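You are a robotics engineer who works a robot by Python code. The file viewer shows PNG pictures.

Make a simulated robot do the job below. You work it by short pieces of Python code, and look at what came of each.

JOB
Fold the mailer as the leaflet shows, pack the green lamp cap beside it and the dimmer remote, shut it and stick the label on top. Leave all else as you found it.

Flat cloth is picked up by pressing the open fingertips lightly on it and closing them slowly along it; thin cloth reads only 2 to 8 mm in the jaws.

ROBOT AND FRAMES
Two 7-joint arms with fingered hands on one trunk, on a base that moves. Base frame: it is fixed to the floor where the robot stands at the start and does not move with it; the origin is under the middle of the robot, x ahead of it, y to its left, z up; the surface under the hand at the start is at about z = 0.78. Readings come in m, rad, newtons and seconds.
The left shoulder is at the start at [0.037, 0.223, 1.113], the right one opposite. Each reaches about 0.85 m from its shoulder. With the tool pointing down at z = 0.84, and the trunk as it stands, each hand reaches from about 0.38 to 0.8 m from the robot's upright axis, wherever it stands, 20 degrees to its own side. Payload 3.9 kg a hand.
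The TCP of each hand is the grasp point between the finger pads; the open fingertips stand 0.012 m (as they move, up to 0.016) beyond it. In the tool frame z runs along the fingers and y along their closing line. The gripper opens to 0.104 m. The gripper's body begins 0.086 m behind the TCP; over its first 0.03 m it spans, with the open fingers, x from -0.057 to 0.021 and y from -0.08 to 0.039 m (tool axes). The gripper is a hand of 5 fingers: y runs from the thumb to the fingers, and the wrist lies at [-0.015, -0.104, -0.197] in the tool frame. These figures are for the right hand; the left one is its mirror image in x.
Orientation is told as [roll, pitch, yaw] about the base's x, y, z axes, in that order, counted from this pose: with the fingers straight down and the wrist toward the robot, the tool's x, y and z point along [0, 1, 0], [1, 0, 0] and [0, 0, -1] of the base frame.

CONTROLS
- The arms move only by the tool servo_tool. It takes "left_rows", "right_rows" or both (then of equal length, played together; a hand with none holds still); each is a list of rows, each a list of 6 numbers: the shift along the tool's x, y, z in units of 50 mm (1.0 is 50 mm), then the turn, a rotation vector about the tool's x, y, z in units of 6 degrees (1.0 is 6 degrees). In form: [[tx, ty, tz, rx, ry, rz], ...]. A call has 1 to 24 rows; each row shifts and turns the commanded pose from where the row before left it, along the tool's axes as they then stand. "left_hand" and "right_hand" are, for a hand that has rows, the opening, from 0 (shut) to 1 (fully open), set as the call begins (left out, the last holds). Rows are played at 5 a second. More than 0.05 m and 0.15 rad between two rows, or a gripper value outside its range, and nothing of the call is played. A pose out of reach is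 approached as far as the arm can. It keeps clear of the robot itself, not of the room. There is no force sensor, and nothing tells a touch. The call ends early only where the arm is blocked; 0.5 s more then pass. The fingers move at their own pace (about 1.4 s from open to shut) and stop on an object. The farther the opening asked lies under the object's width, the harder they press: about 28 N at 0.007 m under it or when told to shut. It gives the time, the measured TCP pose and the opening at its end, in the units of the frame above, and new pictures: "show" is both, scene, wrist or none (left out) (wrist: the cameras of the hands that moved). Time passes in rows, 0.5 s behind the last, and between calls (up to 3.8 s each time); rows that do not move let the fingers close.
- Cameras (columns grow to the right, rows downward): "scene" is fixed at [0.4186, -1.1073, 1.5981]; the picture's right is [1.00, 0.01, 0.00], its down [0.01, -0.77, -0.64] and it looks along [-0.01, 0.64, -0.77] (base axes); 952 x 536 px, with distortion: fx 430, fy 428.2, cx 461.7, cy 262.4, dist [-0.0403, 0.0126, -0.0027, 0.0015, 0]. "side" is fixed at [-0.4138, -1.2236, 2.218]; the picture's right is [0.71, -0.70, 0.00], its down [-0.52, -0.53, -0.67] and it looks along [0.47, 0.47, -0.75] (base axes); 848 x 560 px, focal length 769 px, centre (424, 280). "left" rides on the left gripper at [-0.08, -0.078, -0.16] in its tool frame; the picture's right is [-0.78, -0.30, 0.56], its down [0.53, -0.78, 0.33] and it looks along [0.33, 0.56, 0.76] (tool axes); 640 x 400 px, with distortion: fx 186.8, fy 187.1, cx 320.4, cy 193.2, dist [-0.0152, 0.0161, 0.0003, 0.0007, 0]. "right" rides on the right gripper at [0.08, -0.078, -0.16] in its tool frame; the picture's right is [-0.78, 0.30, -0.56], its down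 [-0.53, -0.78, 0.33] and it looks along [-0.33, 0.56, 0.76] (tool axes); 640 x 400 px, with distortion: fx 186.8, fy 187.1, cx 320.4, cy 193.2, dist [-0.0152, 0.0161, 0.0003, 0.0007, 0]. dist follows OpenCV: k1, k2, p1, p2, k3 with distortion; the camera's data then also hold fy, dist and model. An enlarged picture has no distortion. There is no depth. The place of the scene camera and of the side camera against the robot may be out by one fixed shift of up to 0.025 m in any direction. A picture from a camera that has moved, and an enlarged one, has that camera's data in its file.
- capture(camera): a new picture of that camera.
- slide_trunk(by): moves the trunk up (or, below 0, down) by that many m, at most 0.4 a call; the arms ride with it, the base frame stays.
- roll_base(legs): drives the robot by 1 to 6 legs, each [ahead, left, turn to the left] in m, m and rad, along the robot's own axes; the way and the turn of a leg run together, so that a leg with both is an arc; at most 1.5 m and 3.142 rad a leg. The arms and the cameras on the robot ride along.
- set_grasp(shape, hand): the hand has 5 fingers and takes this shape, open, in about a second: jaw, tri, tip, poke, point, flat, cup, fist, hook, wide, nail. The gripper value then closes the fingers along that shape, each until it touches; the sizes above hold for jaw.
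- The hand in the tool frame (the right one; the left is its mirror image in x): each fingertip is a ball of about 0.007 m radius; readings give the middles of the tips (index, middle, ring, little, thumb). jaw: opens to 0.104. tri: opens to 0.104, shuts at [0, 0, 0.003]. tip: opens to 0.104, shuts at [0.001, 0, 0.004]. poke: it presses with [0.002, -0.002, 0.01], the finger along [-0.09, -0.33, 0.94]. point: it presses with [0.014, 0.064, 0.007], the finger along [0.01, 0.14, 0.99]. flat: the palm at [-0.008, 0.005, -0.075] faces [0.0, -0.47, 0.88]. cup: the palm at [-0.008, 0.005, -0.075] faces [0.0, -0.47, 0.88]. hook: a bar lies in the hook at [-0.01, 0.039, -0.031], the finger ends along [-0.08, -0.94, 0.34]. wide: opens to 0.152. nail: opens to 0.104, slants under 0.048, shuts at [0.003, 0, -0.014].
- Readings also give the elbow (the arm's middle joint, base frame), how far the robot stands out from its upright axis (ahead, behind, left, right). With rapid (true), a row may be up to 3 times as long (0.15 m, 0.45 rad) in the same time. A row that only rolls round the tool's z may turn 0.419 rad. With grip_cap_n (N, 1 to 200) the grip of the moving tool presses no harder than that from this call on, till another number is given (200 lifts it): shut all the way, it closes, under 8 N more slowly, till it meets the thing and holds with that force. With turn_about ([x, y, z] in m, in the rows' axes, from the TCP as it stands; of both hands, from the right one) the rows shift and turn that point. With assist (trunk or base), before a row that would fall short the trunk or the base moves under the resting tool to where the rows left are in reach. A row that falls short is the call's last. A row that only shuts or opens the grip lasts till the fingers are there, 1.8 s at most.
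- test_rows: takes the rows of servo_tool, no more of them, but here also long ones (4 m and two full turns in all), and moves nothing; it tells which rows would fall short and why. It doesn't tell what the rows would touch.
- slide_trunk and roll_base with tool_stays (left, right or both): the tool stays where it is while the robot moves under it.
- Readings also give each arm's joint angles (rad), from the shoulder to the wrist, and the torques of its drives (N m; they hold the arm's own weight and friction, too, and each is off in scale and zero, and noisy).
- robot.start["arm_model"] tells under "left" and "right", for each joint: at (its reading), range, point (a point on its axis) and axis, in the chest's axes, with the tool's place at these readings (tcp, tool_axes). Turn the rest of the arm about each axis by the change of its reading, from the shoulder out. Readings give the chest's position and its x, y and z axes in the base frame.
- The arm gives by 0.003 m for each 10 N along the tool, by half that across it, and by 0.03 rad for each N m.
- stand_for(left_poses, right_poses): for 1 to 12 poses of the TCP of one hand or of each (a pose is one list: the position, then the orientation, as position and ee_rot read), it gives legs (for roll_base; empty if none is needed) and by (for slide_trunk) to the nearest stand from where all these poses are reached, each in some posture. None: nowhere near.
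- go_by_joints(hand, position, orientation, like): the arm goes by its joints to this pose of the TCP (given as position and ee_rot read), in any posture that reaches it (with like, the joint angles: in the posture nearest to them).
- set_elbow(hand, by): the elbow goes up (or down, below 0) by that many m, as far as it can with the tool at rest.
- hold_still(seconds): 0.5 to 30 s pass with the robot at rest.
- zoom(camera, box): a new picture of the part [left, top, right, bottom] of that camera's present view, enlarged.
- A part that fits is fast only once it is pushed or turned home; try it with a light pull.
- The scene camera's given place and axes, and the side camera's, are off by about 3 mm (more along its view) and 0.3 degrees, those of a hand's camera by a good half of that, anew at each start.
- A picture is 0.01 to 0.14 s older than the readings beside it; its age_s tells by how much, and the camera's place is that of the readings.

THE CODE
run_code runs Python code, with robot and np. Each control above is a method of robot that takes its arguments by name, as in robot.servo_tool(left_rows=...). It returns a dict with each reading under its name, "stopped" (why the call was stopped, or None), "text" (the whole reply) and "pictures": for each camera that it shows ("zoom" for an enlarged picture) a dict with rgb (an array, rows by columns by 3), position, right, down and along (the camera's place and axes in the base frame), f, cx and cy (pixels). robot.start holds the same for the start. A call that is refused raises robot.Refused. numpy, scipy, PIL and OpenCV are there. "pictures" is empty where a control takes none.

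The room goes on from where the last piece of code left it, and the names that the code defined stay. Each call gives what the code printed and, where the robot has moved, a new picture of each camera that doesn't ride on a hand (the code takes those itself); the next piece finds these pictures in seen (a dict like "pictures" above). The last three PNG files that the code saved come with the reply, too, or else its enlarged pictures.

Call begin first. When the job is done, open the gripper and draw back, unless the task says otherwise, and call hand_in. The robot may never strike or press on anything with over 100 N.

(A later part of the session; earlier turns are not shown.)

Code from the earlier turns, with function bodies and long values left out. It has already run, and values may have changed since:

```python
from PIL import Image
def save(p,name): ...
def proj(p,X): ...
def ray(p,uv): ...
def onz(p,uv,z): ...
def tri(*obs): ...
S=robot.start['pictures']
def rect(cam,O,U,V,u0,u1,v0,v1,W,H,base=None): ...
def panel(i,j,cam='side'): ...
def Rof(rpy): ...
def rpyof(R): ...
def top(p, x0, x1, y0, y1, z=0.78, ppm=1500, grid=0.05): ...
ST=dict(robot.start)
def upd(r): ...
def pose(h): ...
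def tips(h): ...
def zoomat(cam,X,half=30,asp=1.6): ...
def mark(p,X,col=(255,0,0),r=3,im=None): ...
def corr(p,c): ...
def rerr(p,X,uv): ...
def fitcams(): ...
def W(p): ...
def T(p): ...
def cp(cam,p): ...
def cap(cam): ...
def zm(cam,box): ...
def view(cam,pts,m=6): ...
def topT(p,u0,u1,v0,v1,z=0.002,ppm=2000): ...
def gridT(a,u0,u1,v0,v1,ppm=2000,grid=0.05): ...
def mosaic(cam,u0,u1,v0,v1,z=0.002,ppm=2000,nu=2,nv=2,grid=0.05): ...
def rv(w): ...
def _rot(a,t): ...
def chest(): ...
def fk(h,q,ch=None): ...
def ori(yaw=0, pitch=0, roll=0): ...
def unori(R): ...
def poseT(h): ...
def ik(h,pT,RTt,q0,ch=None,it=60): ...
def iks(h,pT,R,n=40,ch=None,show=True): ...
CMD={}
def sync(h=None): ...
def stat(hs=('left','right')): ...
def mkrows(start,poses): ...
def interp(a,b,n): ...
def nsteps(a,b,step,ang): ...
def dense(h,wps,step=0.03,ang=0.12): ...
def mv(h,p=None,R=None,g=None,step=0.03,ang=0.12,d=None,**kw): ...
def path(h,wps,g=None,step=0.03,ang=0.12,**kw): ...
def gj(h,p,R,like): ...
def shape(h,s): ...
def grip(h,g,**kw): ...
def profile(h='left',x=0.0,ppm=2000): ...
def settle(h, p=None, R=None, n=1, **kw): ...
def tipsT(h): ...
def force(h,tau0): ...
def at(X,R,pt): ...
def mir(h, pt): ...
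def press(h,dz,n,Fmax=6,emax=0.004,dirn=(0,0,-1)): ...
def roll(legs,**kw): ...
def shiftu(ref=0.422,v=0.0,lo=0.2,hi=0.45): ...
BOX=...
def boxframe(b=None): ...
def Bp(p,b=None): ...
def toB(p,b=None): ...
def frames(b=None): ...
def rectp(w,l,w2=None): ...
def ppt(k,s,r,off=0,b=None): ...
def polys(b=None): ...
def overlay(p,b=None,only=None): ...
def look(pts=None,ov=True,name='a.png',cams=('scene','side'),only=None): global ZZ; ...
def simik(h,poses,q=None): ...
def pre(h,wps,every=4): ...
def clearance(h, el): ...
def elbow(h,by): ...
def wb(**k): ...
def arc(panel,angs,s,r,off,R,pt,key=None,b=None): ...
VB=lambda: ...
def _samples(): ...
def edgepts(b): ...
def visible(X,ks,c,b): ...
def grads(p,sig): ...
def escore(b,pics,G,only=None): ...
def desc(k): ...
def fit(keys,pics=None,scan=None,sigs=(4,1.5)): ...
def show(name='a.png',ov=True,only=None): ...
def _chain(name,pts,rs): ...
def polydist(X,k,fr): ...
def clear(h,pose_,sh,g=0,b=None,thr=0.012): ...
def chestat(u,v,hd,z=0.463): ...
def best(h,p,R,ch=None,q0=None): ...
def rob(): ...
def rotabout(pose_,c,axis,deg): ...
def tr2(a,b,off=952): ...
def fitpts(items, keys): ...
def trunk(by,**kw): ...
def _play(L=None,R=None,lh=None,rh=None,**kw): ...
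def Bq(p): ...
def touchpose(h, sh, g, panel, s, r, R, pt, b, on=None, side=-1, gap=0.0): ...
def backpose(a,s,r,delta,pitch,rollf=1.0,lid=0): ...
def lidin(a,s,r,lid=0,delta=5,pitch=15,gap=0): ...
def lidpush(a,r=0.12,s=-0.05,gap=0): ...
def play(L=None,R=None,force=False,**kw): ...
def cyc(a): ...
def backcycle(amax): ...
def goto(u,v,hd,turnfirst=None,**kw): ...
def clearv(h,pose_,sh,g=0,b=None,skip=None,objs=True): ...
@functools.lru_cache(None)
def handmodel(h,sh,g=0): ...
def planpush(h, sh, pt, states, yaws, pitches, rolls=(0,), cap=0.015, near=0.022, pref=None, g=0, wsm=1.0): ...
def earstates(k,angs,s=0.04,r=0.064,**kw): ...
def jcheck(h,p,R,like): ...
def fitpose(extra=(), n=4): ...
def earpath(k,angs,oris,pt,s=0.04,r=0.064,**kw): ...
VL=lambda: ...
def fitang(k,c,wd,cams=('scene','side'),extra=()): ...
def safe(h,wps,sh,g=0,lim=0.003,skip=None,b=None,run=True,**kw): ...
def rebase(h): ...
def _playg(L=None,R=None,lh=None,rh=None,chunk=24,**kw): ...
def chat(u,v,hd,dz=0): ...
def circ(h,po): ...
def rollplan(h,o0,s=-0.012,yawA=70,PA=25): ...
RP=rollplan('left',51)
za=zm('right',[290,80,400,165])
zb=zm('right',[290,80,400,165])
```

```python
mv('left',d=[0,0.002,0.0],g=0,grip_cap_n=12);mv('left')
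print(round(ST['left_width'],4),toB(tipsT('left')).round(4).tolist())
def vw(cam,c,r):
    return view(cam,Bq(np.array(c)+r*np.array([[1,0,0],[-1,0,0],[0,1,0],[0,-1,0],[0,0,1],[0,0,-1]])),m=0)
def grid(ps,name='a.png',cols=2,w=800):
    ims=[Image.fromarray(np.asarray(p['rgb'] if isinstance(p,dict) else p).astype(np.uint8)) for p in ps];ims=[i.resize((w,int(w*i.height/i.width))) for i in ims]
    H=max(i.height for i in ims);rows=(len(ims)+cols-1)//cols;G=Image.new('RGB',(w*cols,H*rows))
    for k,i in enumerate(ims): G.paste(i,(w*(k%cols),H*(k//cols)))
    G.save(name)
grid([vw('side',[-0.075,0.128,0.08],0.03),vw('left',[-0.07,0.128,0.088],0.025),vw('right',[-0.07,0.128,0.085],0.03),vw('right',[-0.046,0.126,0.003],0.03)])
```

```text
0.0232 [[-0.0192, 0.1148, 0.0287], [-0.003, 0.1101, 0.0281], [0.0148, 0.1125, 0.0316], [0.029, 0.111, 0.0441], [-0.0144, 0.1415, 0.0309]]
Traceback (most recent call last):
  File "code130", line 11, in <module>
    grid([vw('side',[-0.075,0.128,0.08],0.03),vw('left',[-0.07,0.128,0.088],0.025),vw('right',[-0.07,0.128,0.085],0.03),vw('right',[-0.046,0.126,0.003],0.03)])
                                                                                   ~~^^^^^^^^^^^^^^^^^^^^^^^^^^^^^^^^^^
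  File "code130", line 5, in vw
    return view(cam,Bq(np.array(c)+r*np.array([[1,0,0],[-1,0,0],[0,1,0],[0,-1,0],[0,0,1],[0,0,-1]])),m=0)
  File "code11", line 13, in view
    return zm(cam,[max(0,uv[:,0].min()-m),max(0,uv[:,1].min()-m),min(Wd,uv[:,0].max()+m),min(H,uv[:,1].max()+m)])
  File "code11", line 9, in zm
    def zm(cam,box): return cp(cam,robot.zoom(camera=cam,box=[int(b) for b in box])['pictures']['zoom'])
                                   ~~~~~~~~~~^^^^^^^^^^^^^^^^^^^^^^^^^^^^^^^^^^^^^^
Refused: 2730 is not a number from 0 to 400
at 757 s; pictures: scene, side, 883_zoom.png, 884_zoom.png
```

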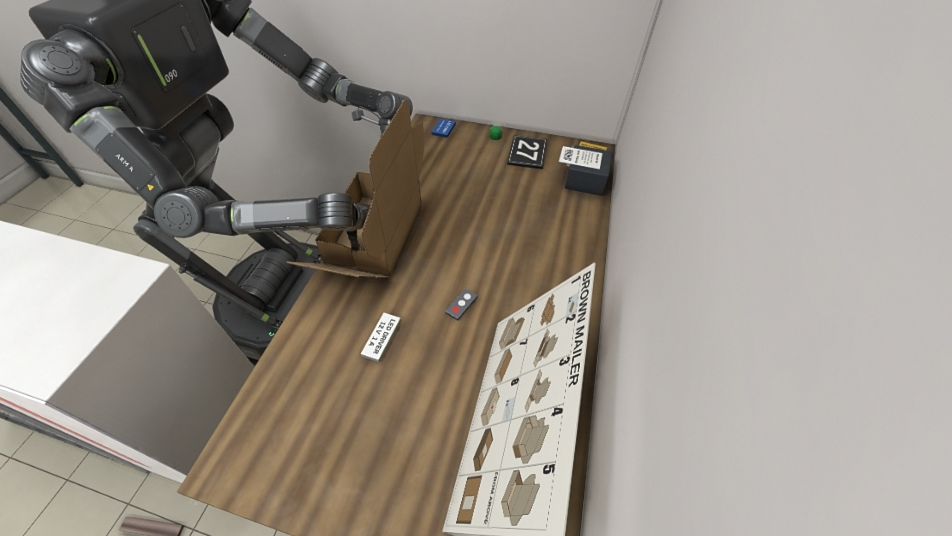

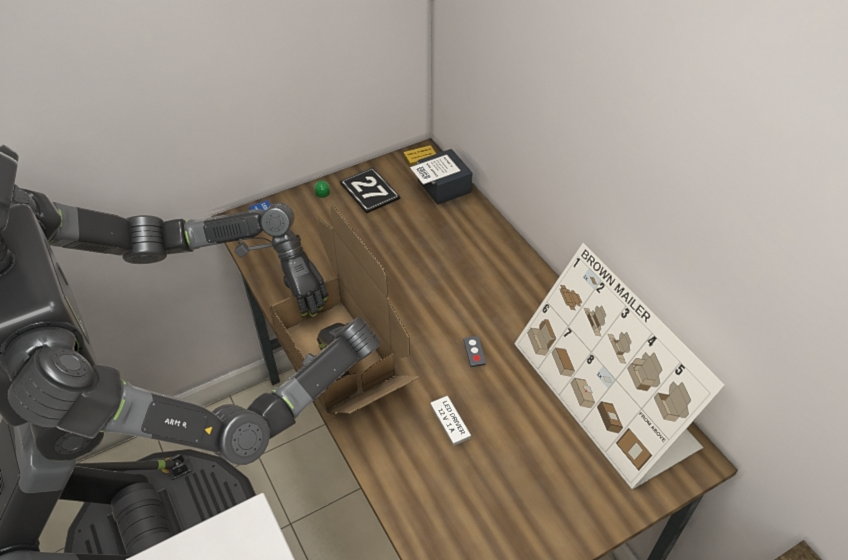

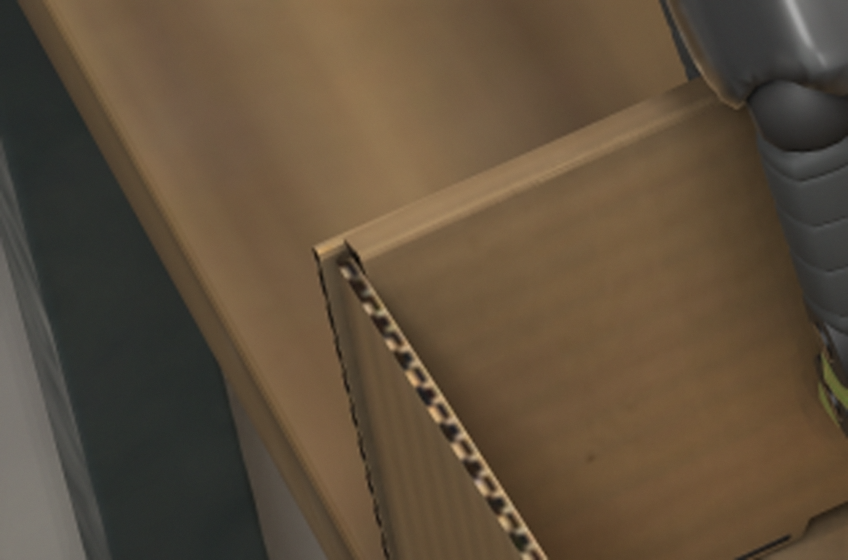

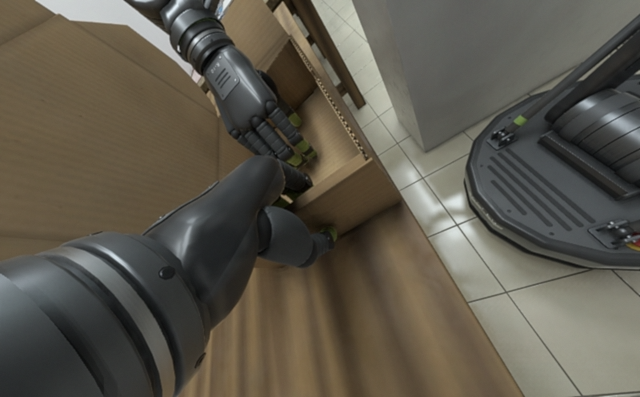

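```python
def view(cam,pts,m=6):
    P=cp(cam,S[cam]) if cam in('scene','side') else cap(cam)
    uv=proj(P,W(pts));H,Wd=P['rgb'].shape[:2]
    return zm(cam,[max(0,uv[:,0].min()-m),max(0,uv[:,1].min()-m),min(Wd,uv[:,0].max()+m),min(H,uv[:,1].max()+m)])
mv('left',g=0,grip_cap_n=26);mv('left')
print(round(ST['left_width'],4),toB(tipsT('left')).round(4).tolist())
grid([vw('side',[-0.075,0.128,0.08],0.03),vw('left',[-0.07,0.128,0.088],0.025),vw('right',[-0.07,0.128,0.085],0.03),vw('right',[-0.046,0.126,0.003],0.03)])
```

```text
0.0131 [[-0.0197, 0.1202, 0.0295], [-0.0016, 0.1184, 0.0308], [0.0134, 0.119, 0.0323], [0.0296, 0.118, 0.0453], [-0.0135, 0.1391, 0.0318]]
at 758 s; pictures: scene, side, a.png
```

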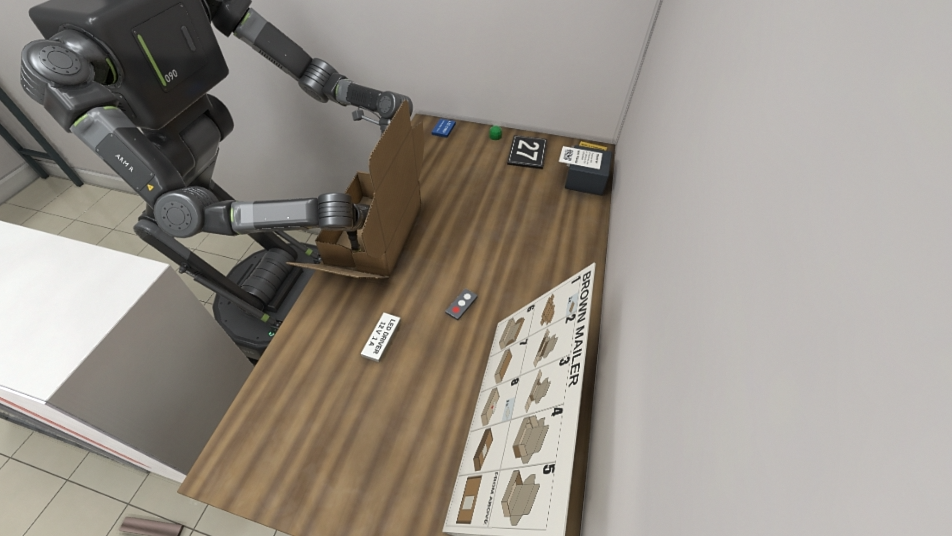

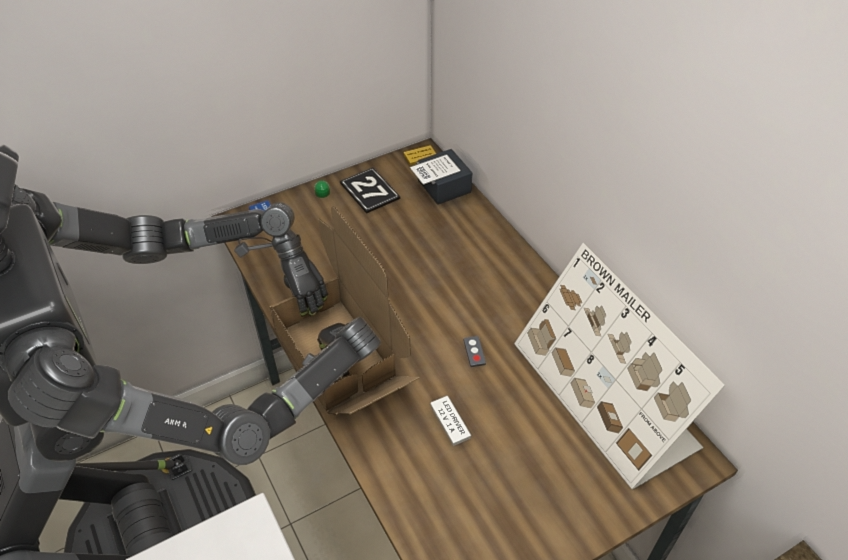

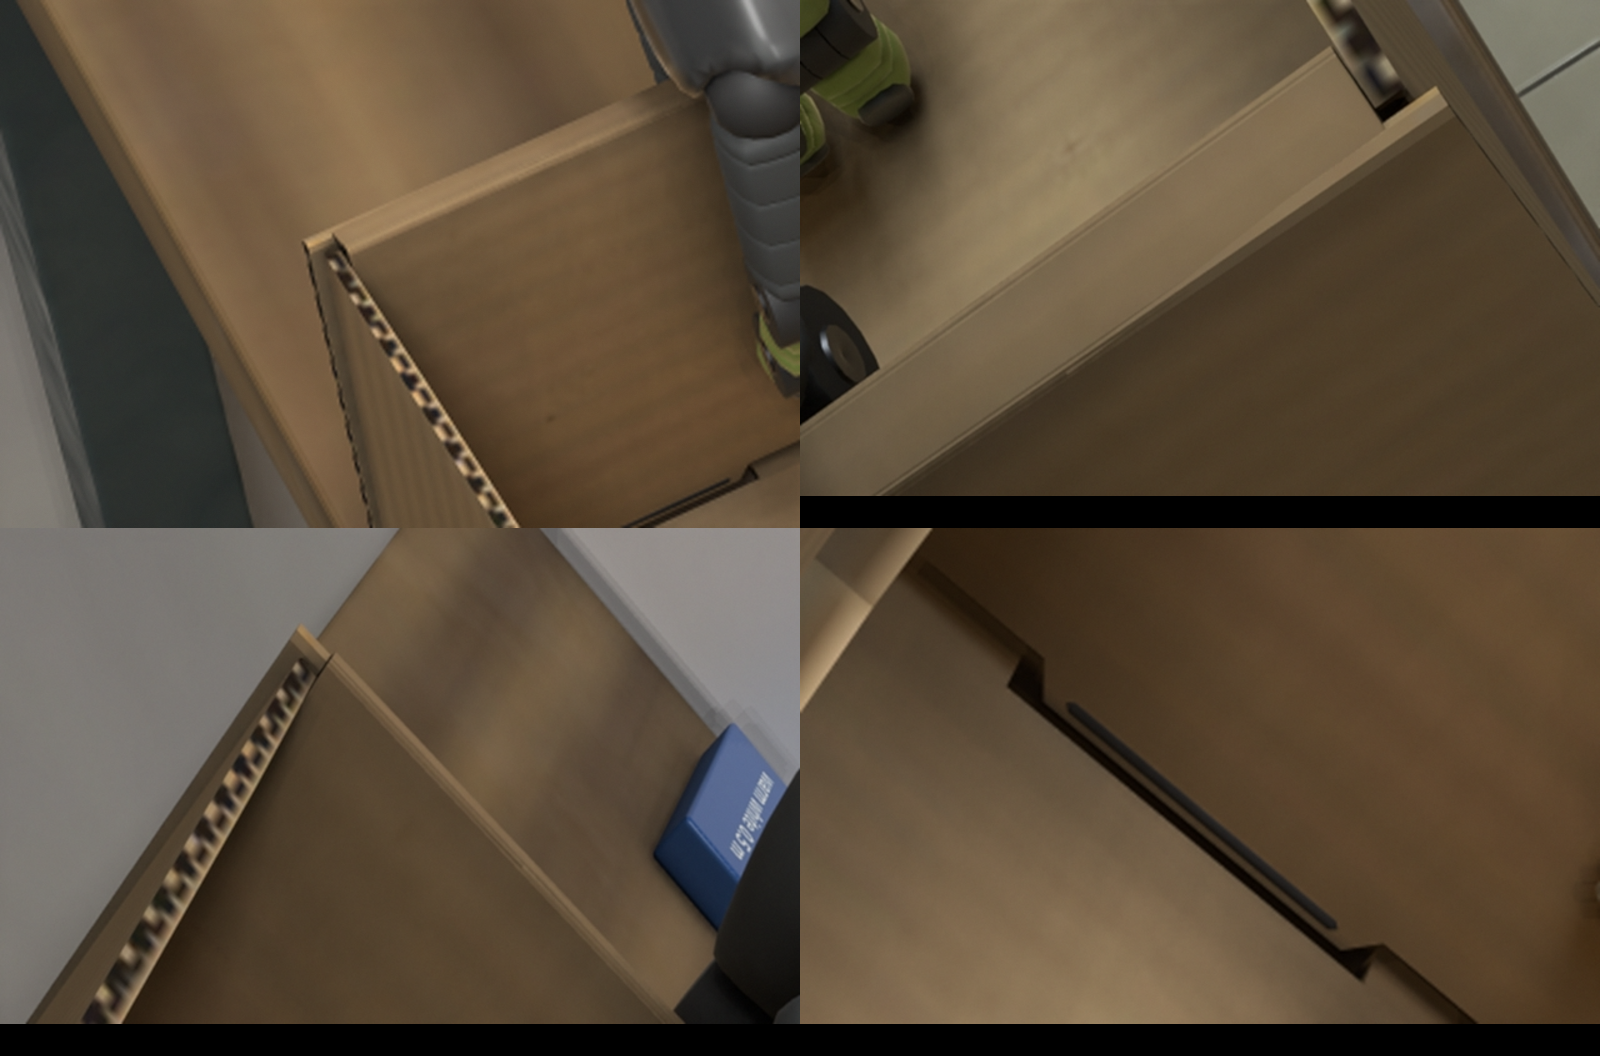

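```python
tau0=np.array(ST['left_joint torques']);ims=[]
for i in range(4):
    mv('left',d=[0,0,-0.0025]);print(((poseT('left')[0]-CMD['left'][0])*1000).round(1),force('left',tau0).round(1),round(ST['left_width'],4),toB(tipsT('left'))[[0,1,4]].round(4).tolist())
    ims.append(vw('right',[-0.046,0.126,0.003],0.03))
grid(ims)
```

```text
[0.8 3.7 2.4] [ 1.  -1.  -3.8] 0.013 [[-0.0184, 0.1201, 0.0287], [0.0002, 0.1179, 0.0305], [-0.0116, 0.1387, 0.0314]]
[0.6 3.7 4.6] [ 0.2 -1.1 -7.6] 0.0131 [[-0.0186, 0.1201, 0.0284], [0.0, 0.1179, 0.0303], [-0.0118, 0.1387, 0.0311]]
[0.8 3.6 7. ] [  2.3  -1.4 -11.1] 0.0127 [[-0.0184, 0.12, 0.0283], [0.0003, 0.1196, 0.0316], [-0.0116, 0.1386, 0.031]]
[0.4 3.7 8.6] [  2.1  -2.7 -14.9] 0.0133 [[-0.0188, 0.1201, 0.0275], [-0.0001, 0.1197, 0.0307], [-0.012, 0.1387, 0.0301]]
at 761 s; pictures: scene, side, a.png
```

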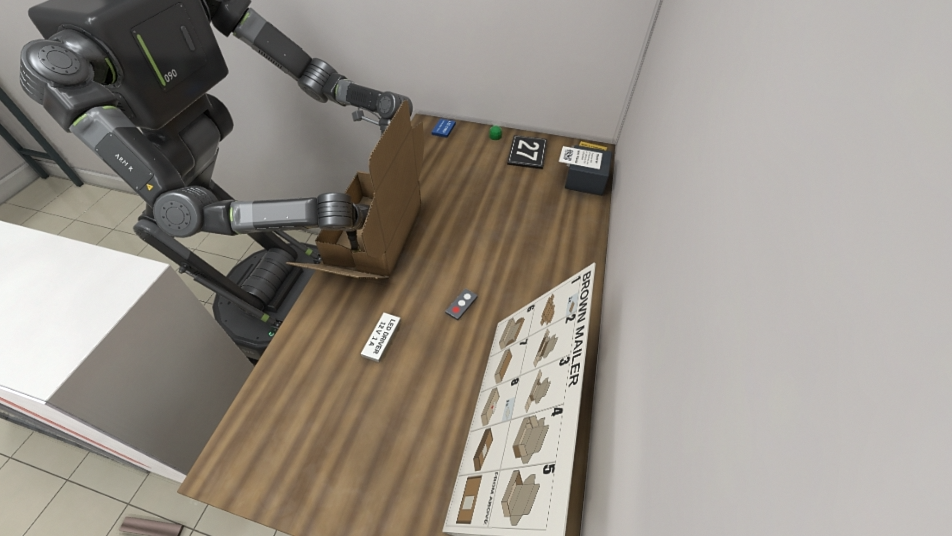

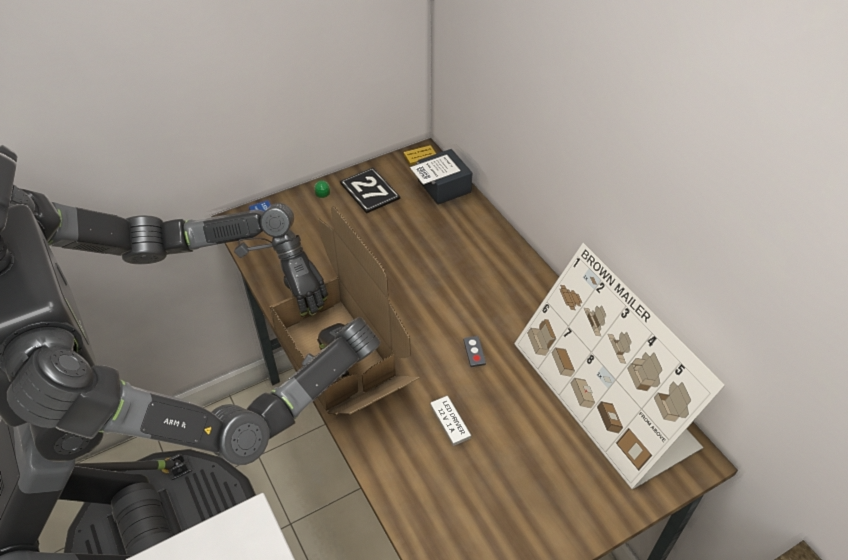

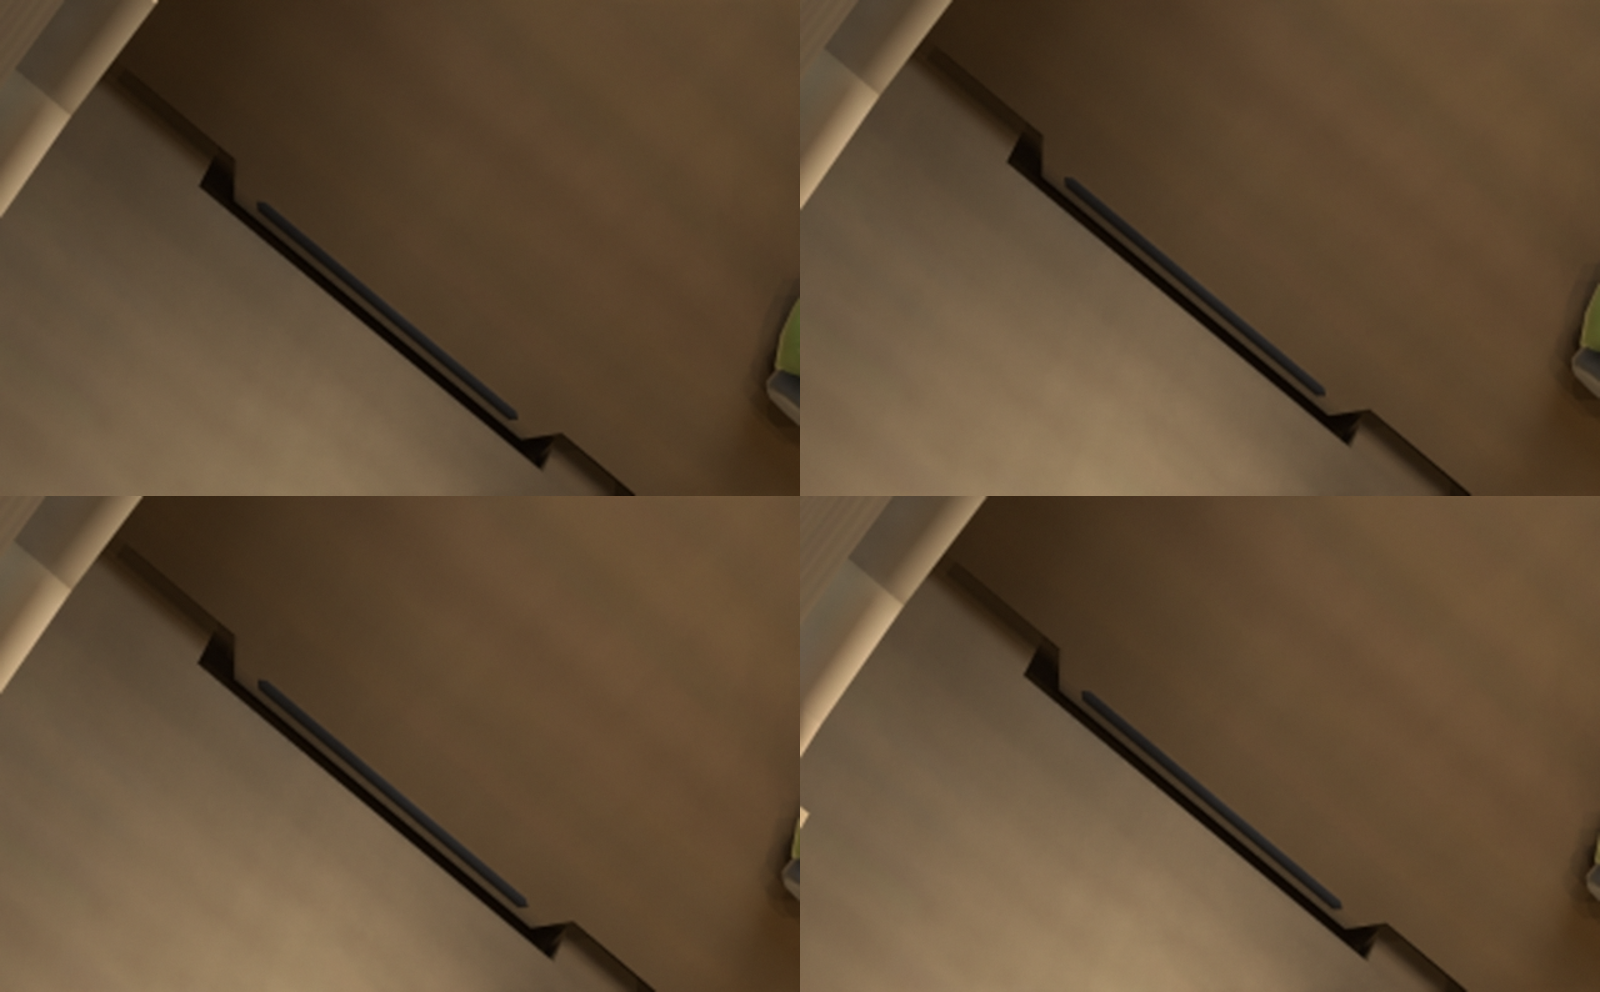

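```python
mv('left',d=[0,0,0.007])
ims=[vw('right',[-0.046,0.124,0.003],0.03)]
mv('left',d=[0,0,0.001],g=0.14);mv('left');print(round(ST['left_width'],4),toB(tipsT('left')).round(4).tolist())
ims.append(vw('right',[-0.046,0.124,0.003],0.03))
mv('left',g=0.24);mv('left');print(round(ST['left_width'],4),toB(tipsT('left')).round(4).tolist())
ims.append(vw('right',[-0.046,0.124,0.003],0.03));ims.append(vw('side',[-0.0,0.12,0.02],0.06))
grid(ims)
```

```text
0.016 [[-0.0195, 0.1164, 0.0276], [-0.0018, 0.1144, 0.0296], [0.014, 0.1167, 0.0302], [0.0297, 0.1152, 0.0428], [-0.0127, 0.1396, 0.0285]]
0.0224 [[-0.0192, 0.1134, 0.0271], [-0.0008, 0.1134, 0.0289], [0.0147, 0.1102, 0.0303], [0.0298, 0.1088, 0.0426], [-0.0134, 0.1414, 0.0295]]
at 764 s; pictures: scene, side, a.png
```

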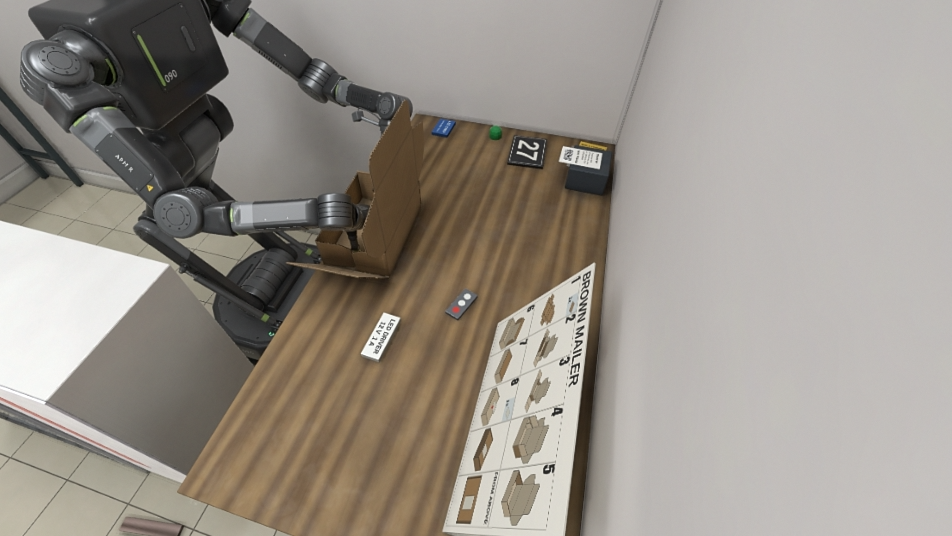

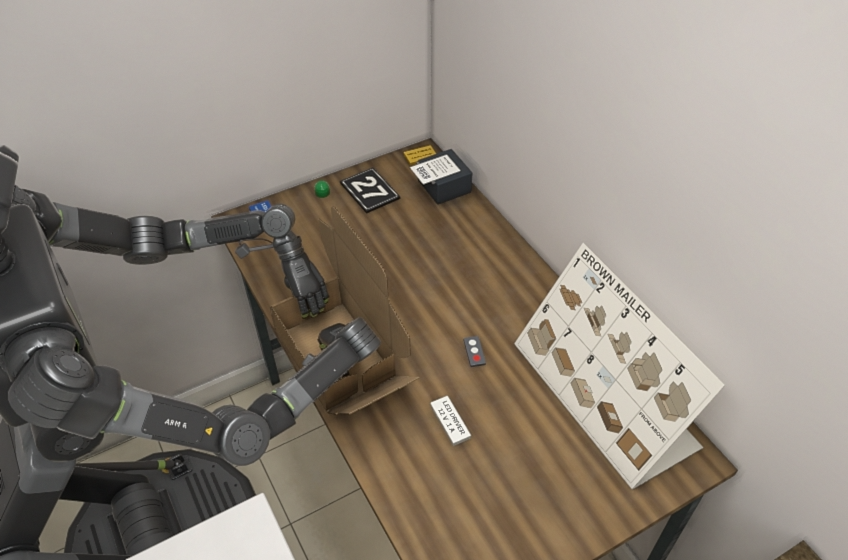

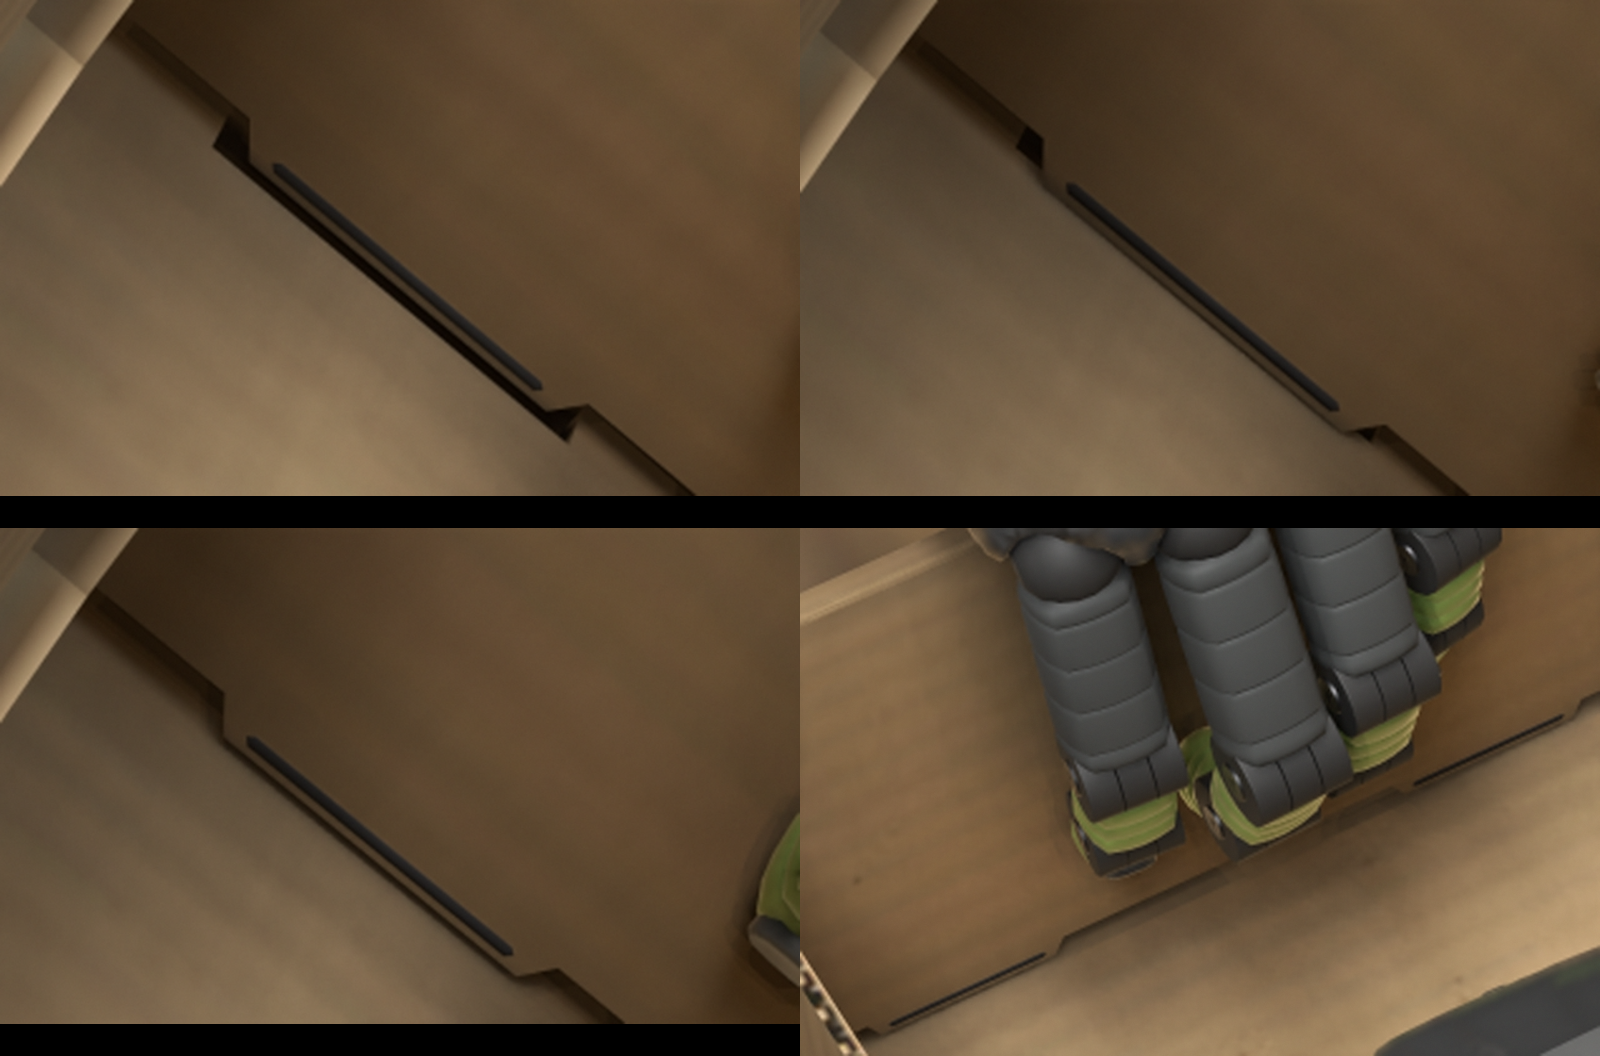

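```python
mv('left',g=0,grip_cap_n=22);mv('left');print(round(ST['left_width'],4),toB(tipsT('left')).round(4).tolist())
BOX.update(oL=90,sL=80,iL=100);look();fit(['u','v','yaw','F','B'],sigs=(2,1.5));show()
def hh(poseR,shR,gR,poseL=None,shL='jaw',gL=0.05):
    poseL=poseL or poseT('left')
    n1,P1,r1=handmodel('right',shR,gR);n2,P2,r2=handmodel('left',shL,gL)
    X1=poseR[0]+P1@poseR[1].T;X2=poseL[0]+P2@poseL[1].T
    D=np.linalg.norm(X1[:,None]-X2[None],axis=2)-r1[:,None]-r2[None];i,j=np.unravel_index(D.argmin(),D.shape);return round(D.min()*1000),str(n1[i]),str(n2[j])
nm,P,r=handmodel('right','poke',0);PK=P[list(nm).index('index_tip')];print(PK)
for o in[(0,10,0),(20,10,0),(45,0,0),(45,10,-10),(70,0,-10),(90,0,-10),(30,20,0),(60,10,-15)]:
    po=at(Bq([-0.064,0.128,0.1]),ori(*o),PK);print(o,hh(po,'poke',0),clear('right',po,'poke',thr=0.015))
```

```text
0.0128 [[-0.0156, 0.1189, 0.0261], [0.0008, 0.1185, 0.0272], [0.0172, 0.1182, 0.0299], [0.0321, 0.1177, 0.0403], [-0.0113, 0.1373, 0.0282]]
fit {'u': -0.0948, 'v': -0.1187, 'yaw': 2.2, 'F': 90.9, 'B': 90.5} 533
[0.002 0.003 0.004]
(0, 10, 0) (5, 'middle', 'palm') sL/index_tip:0 iL/index_tip:1 oL/index_tip:3 eFL/index_tip:7
(20, 10, 0) (0, 'middle', 'palm') sL/index_tip:0 iL/index_tip:1 oL/index_tip:3 eFL/index_tip:7
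(45, 0, 0) (-13, 'ring', 'palm') sL/index_tip:0 iL/index_tip:1 oL/index_tip:3 eFL/index_tip:7
(45, 10, -10) (1, 'ring', 'palm') sL/index_tip:0 iL/index_tip:1 oL/index_tip:3 eFL/index_tip:7
(70, 0, -10) (-8, 'ring', 'palm') sL/index_tip:0 iL/index_tip:1 oL/index_tip:3 eFL/index_tip:7
(90, 0, -10) (-7, 'little', 'palm') sL/index_tip:0 iL/index_tip:1 oL/index_tip:3 eFL/index_tip:7
(30, 20, 0) (6, 'middle', 'palm') sL/index_tip:0 iL/index_tip:1 oL/index_tip:3 eFL/index_tip:7
(60, 10, -15) (1, 'ring', 'palm') sL/index_tip:0 iL/index_tip:1 oL/index_tip:3 eFL/index_tip:7
at 766 s; pictures: scene, side, a.png
```

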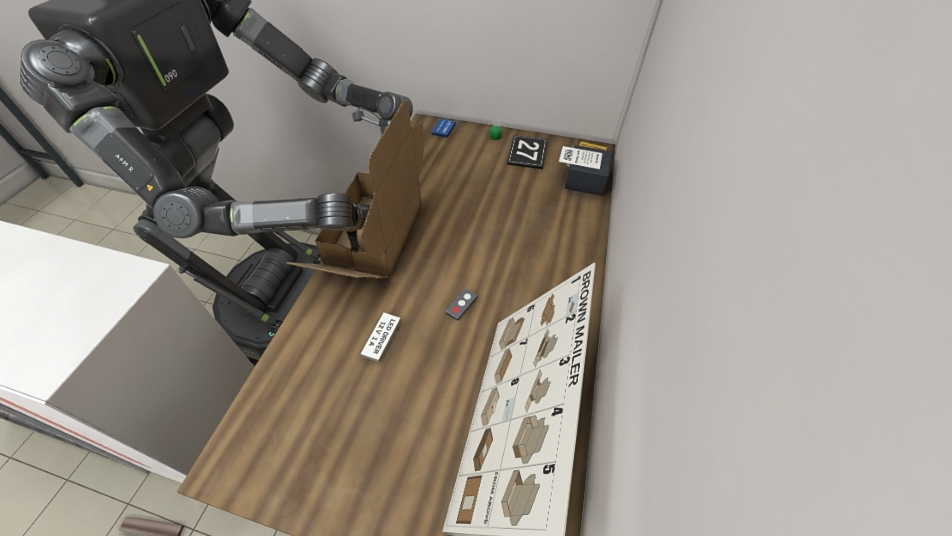

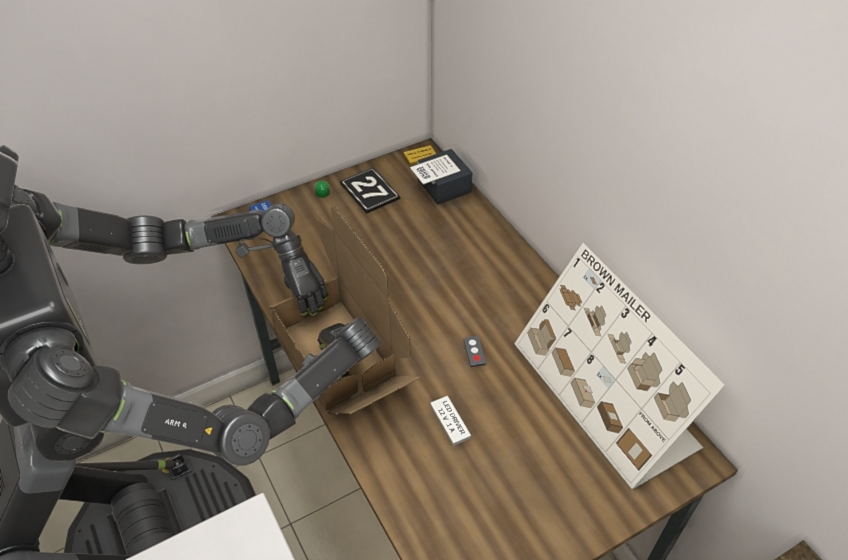

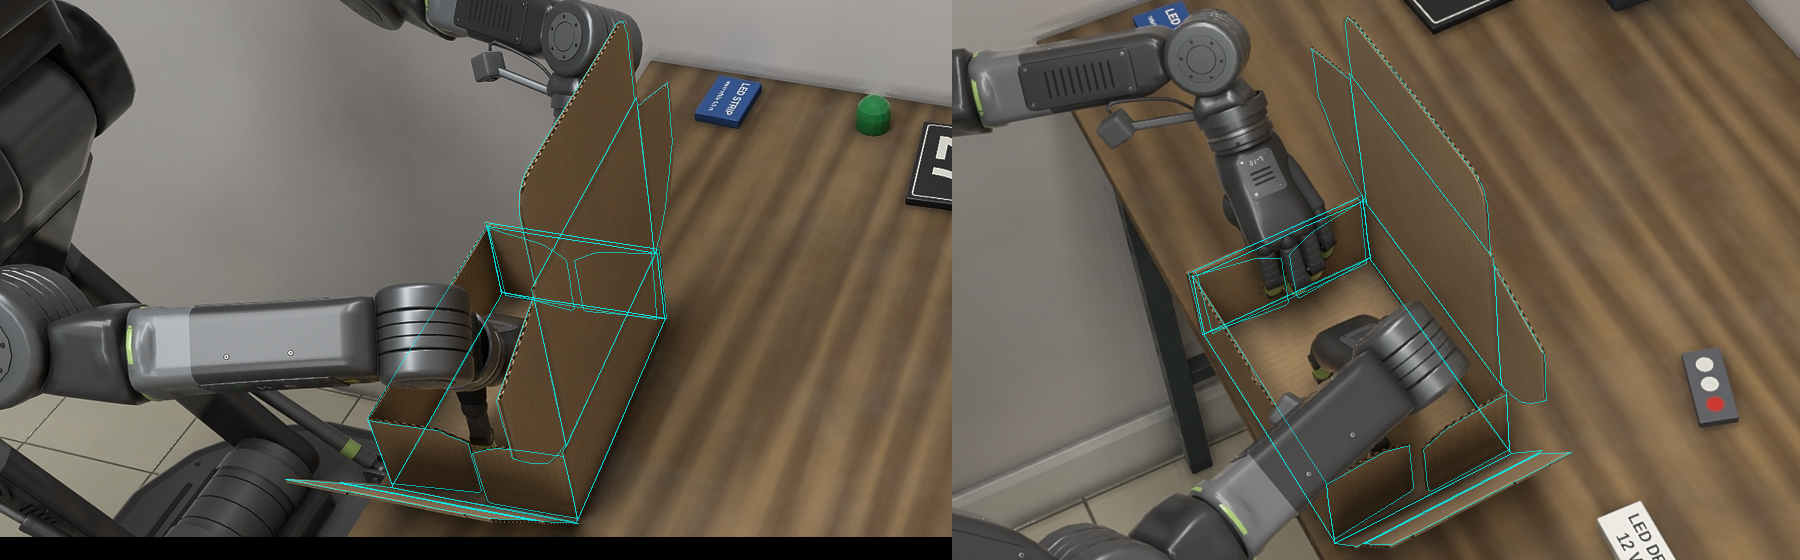

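```python
mv('left',g=0,grip_cap_n=26)
tau0=np.array(ST['left_joint torques']);ims=[vw('right',[-0.046,0.126,0.003],0.03)]
mv('left',d=[0,0,-0.006])
ax=Bq([1,0,0])-Bq([0,0,0])
for i in range(3):
    c=(tipsT('left')[[0,1]].mean(0)+tipsT('left')[4])/2+(CMD['left'][0]-poseT('left')[0])
    po=rotabout(CMD['left'],c,ax,4.5);print(unori(po[1]).round(1))
    mv('left',*po,ang=0.03)
    print(((poseT('left')[0]-CMD['left'][0])*1000).round(1),force('left',tau0).round(1),round(ST['left_width'],4),toB(tipsT('left'))[[0,1,4]].round(4).tolist())
    ims.append(vw('right',[-0.046,0.126,0.003],0.03))
grid(ims)
```

```text
[-87.8  -4.5  -0. ]
[-0.6  2.   5.3] [  0.2  -0.6 -10.6] 0.0101 [[-0.0196, 0.1224, 0.0258], [-0.0017, 0.1221, 0.027], [-0.0149, 0.1408, 0.0295]]
[-87.8  -9.   -0. ]
[-0.6  1.6  5.3] [ 0.5 -0.  -8.5] 0.0098 [[-0.0196, 0.1223, 0.0251], [-0.0017, 0.1218, 0.0263], [-0.0143, 0.1394, 0.0292]]
[-87.8 -13.5  -0. ]
[0.4 1.2 5.2] [  1.6  -0.4 -10.1] 0.0101 [[-0.0195, 0.1225, 0.0247], [-0.0019, 0.12, 0.0261], [-0.0137, 0.14, 0.0304]]
at 770 s; pictures: scene, side, a.png
```

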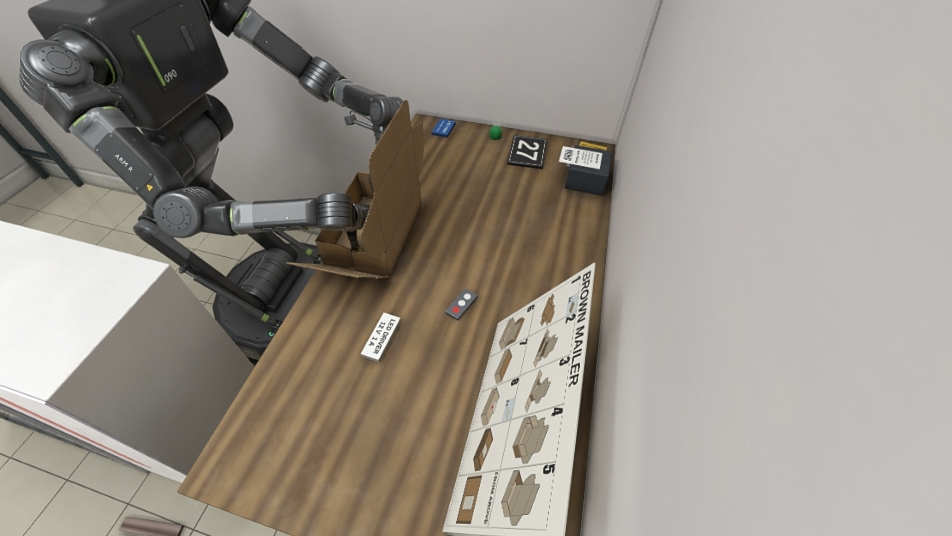

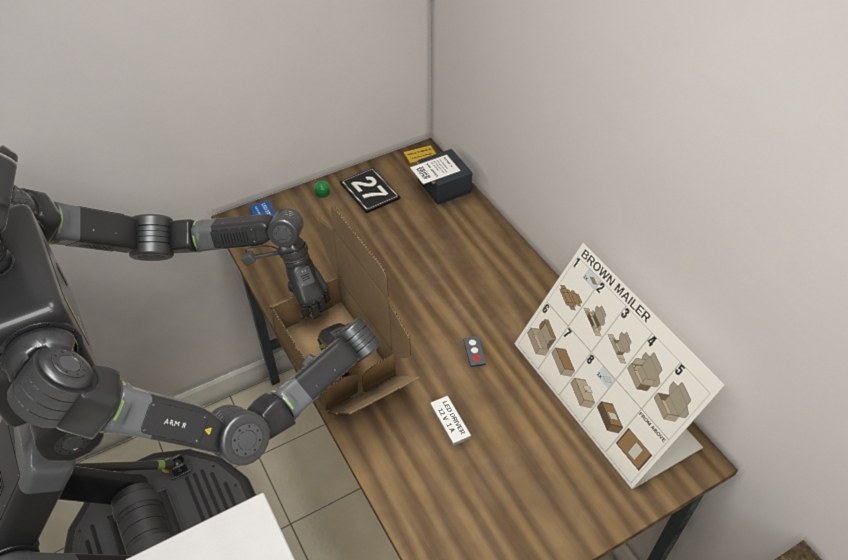

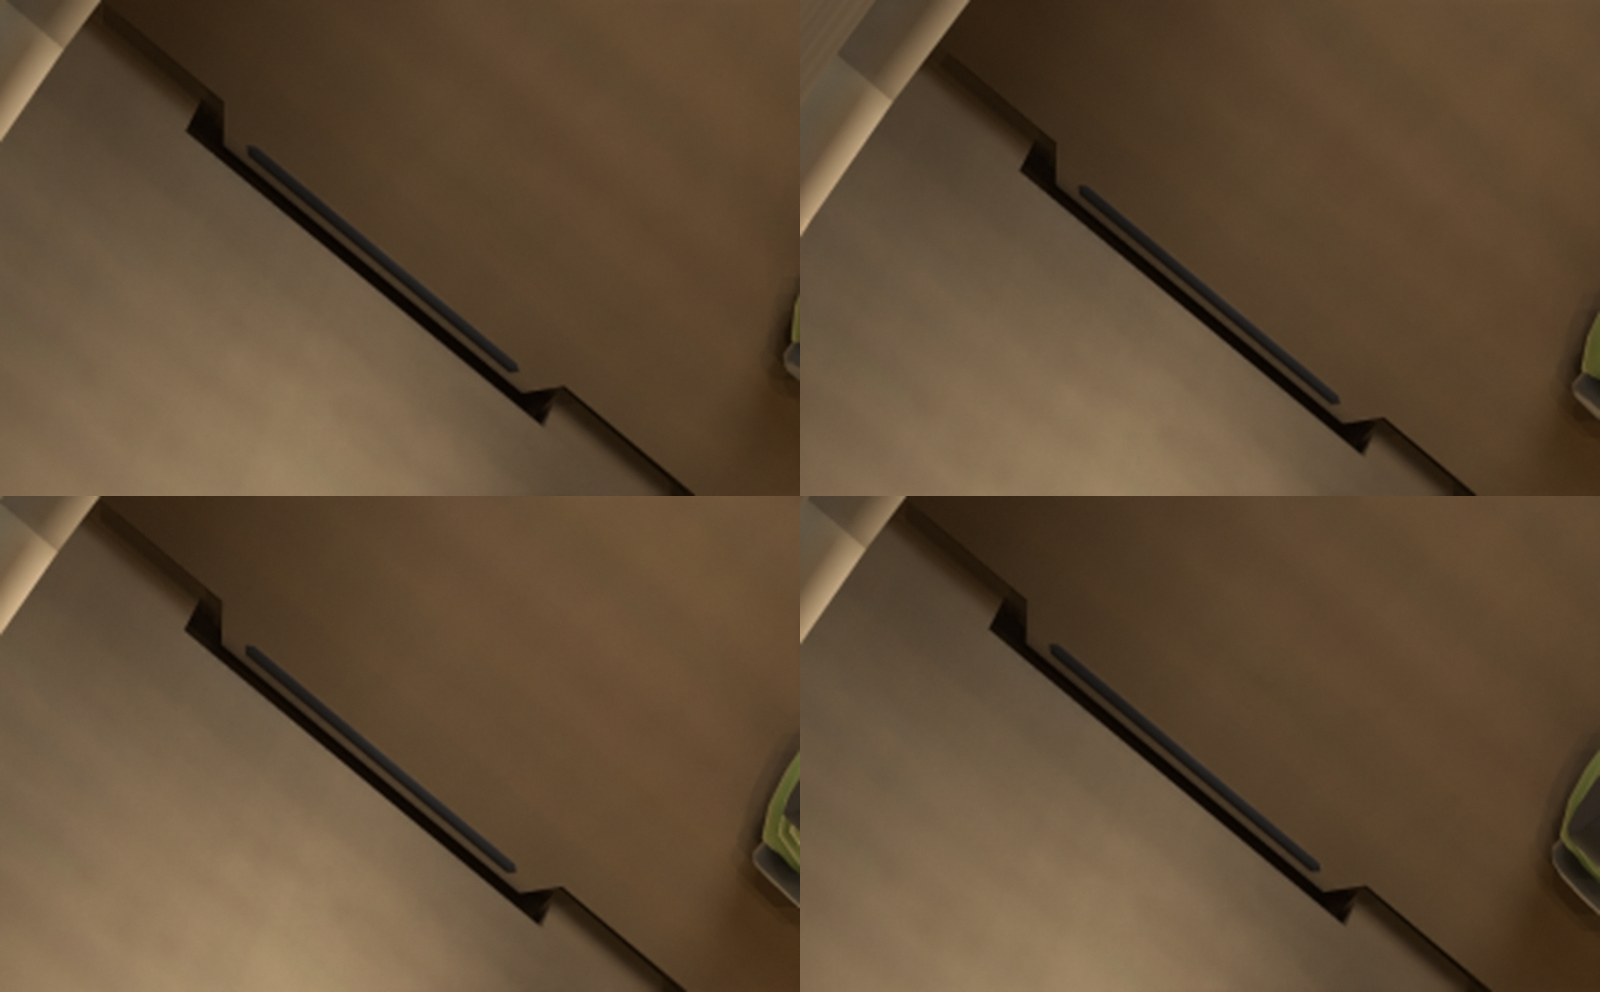

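```python
ims=[vw('right',[0.046,-0.126,0.002],0.03),vw('right',[-0.046,-0.126,0.002],0.03),vw('right',[0.0,0.126,0.003],0.07),vw('side',[0.046,0.126,0.003],0.03),vw('scene',[-0.046,0.126,0.003],0.03),vw('scene',[0,-0.24,0.145],0.08)]
grid(ims)
```

```text
at 770 s; pictures: a.png
```

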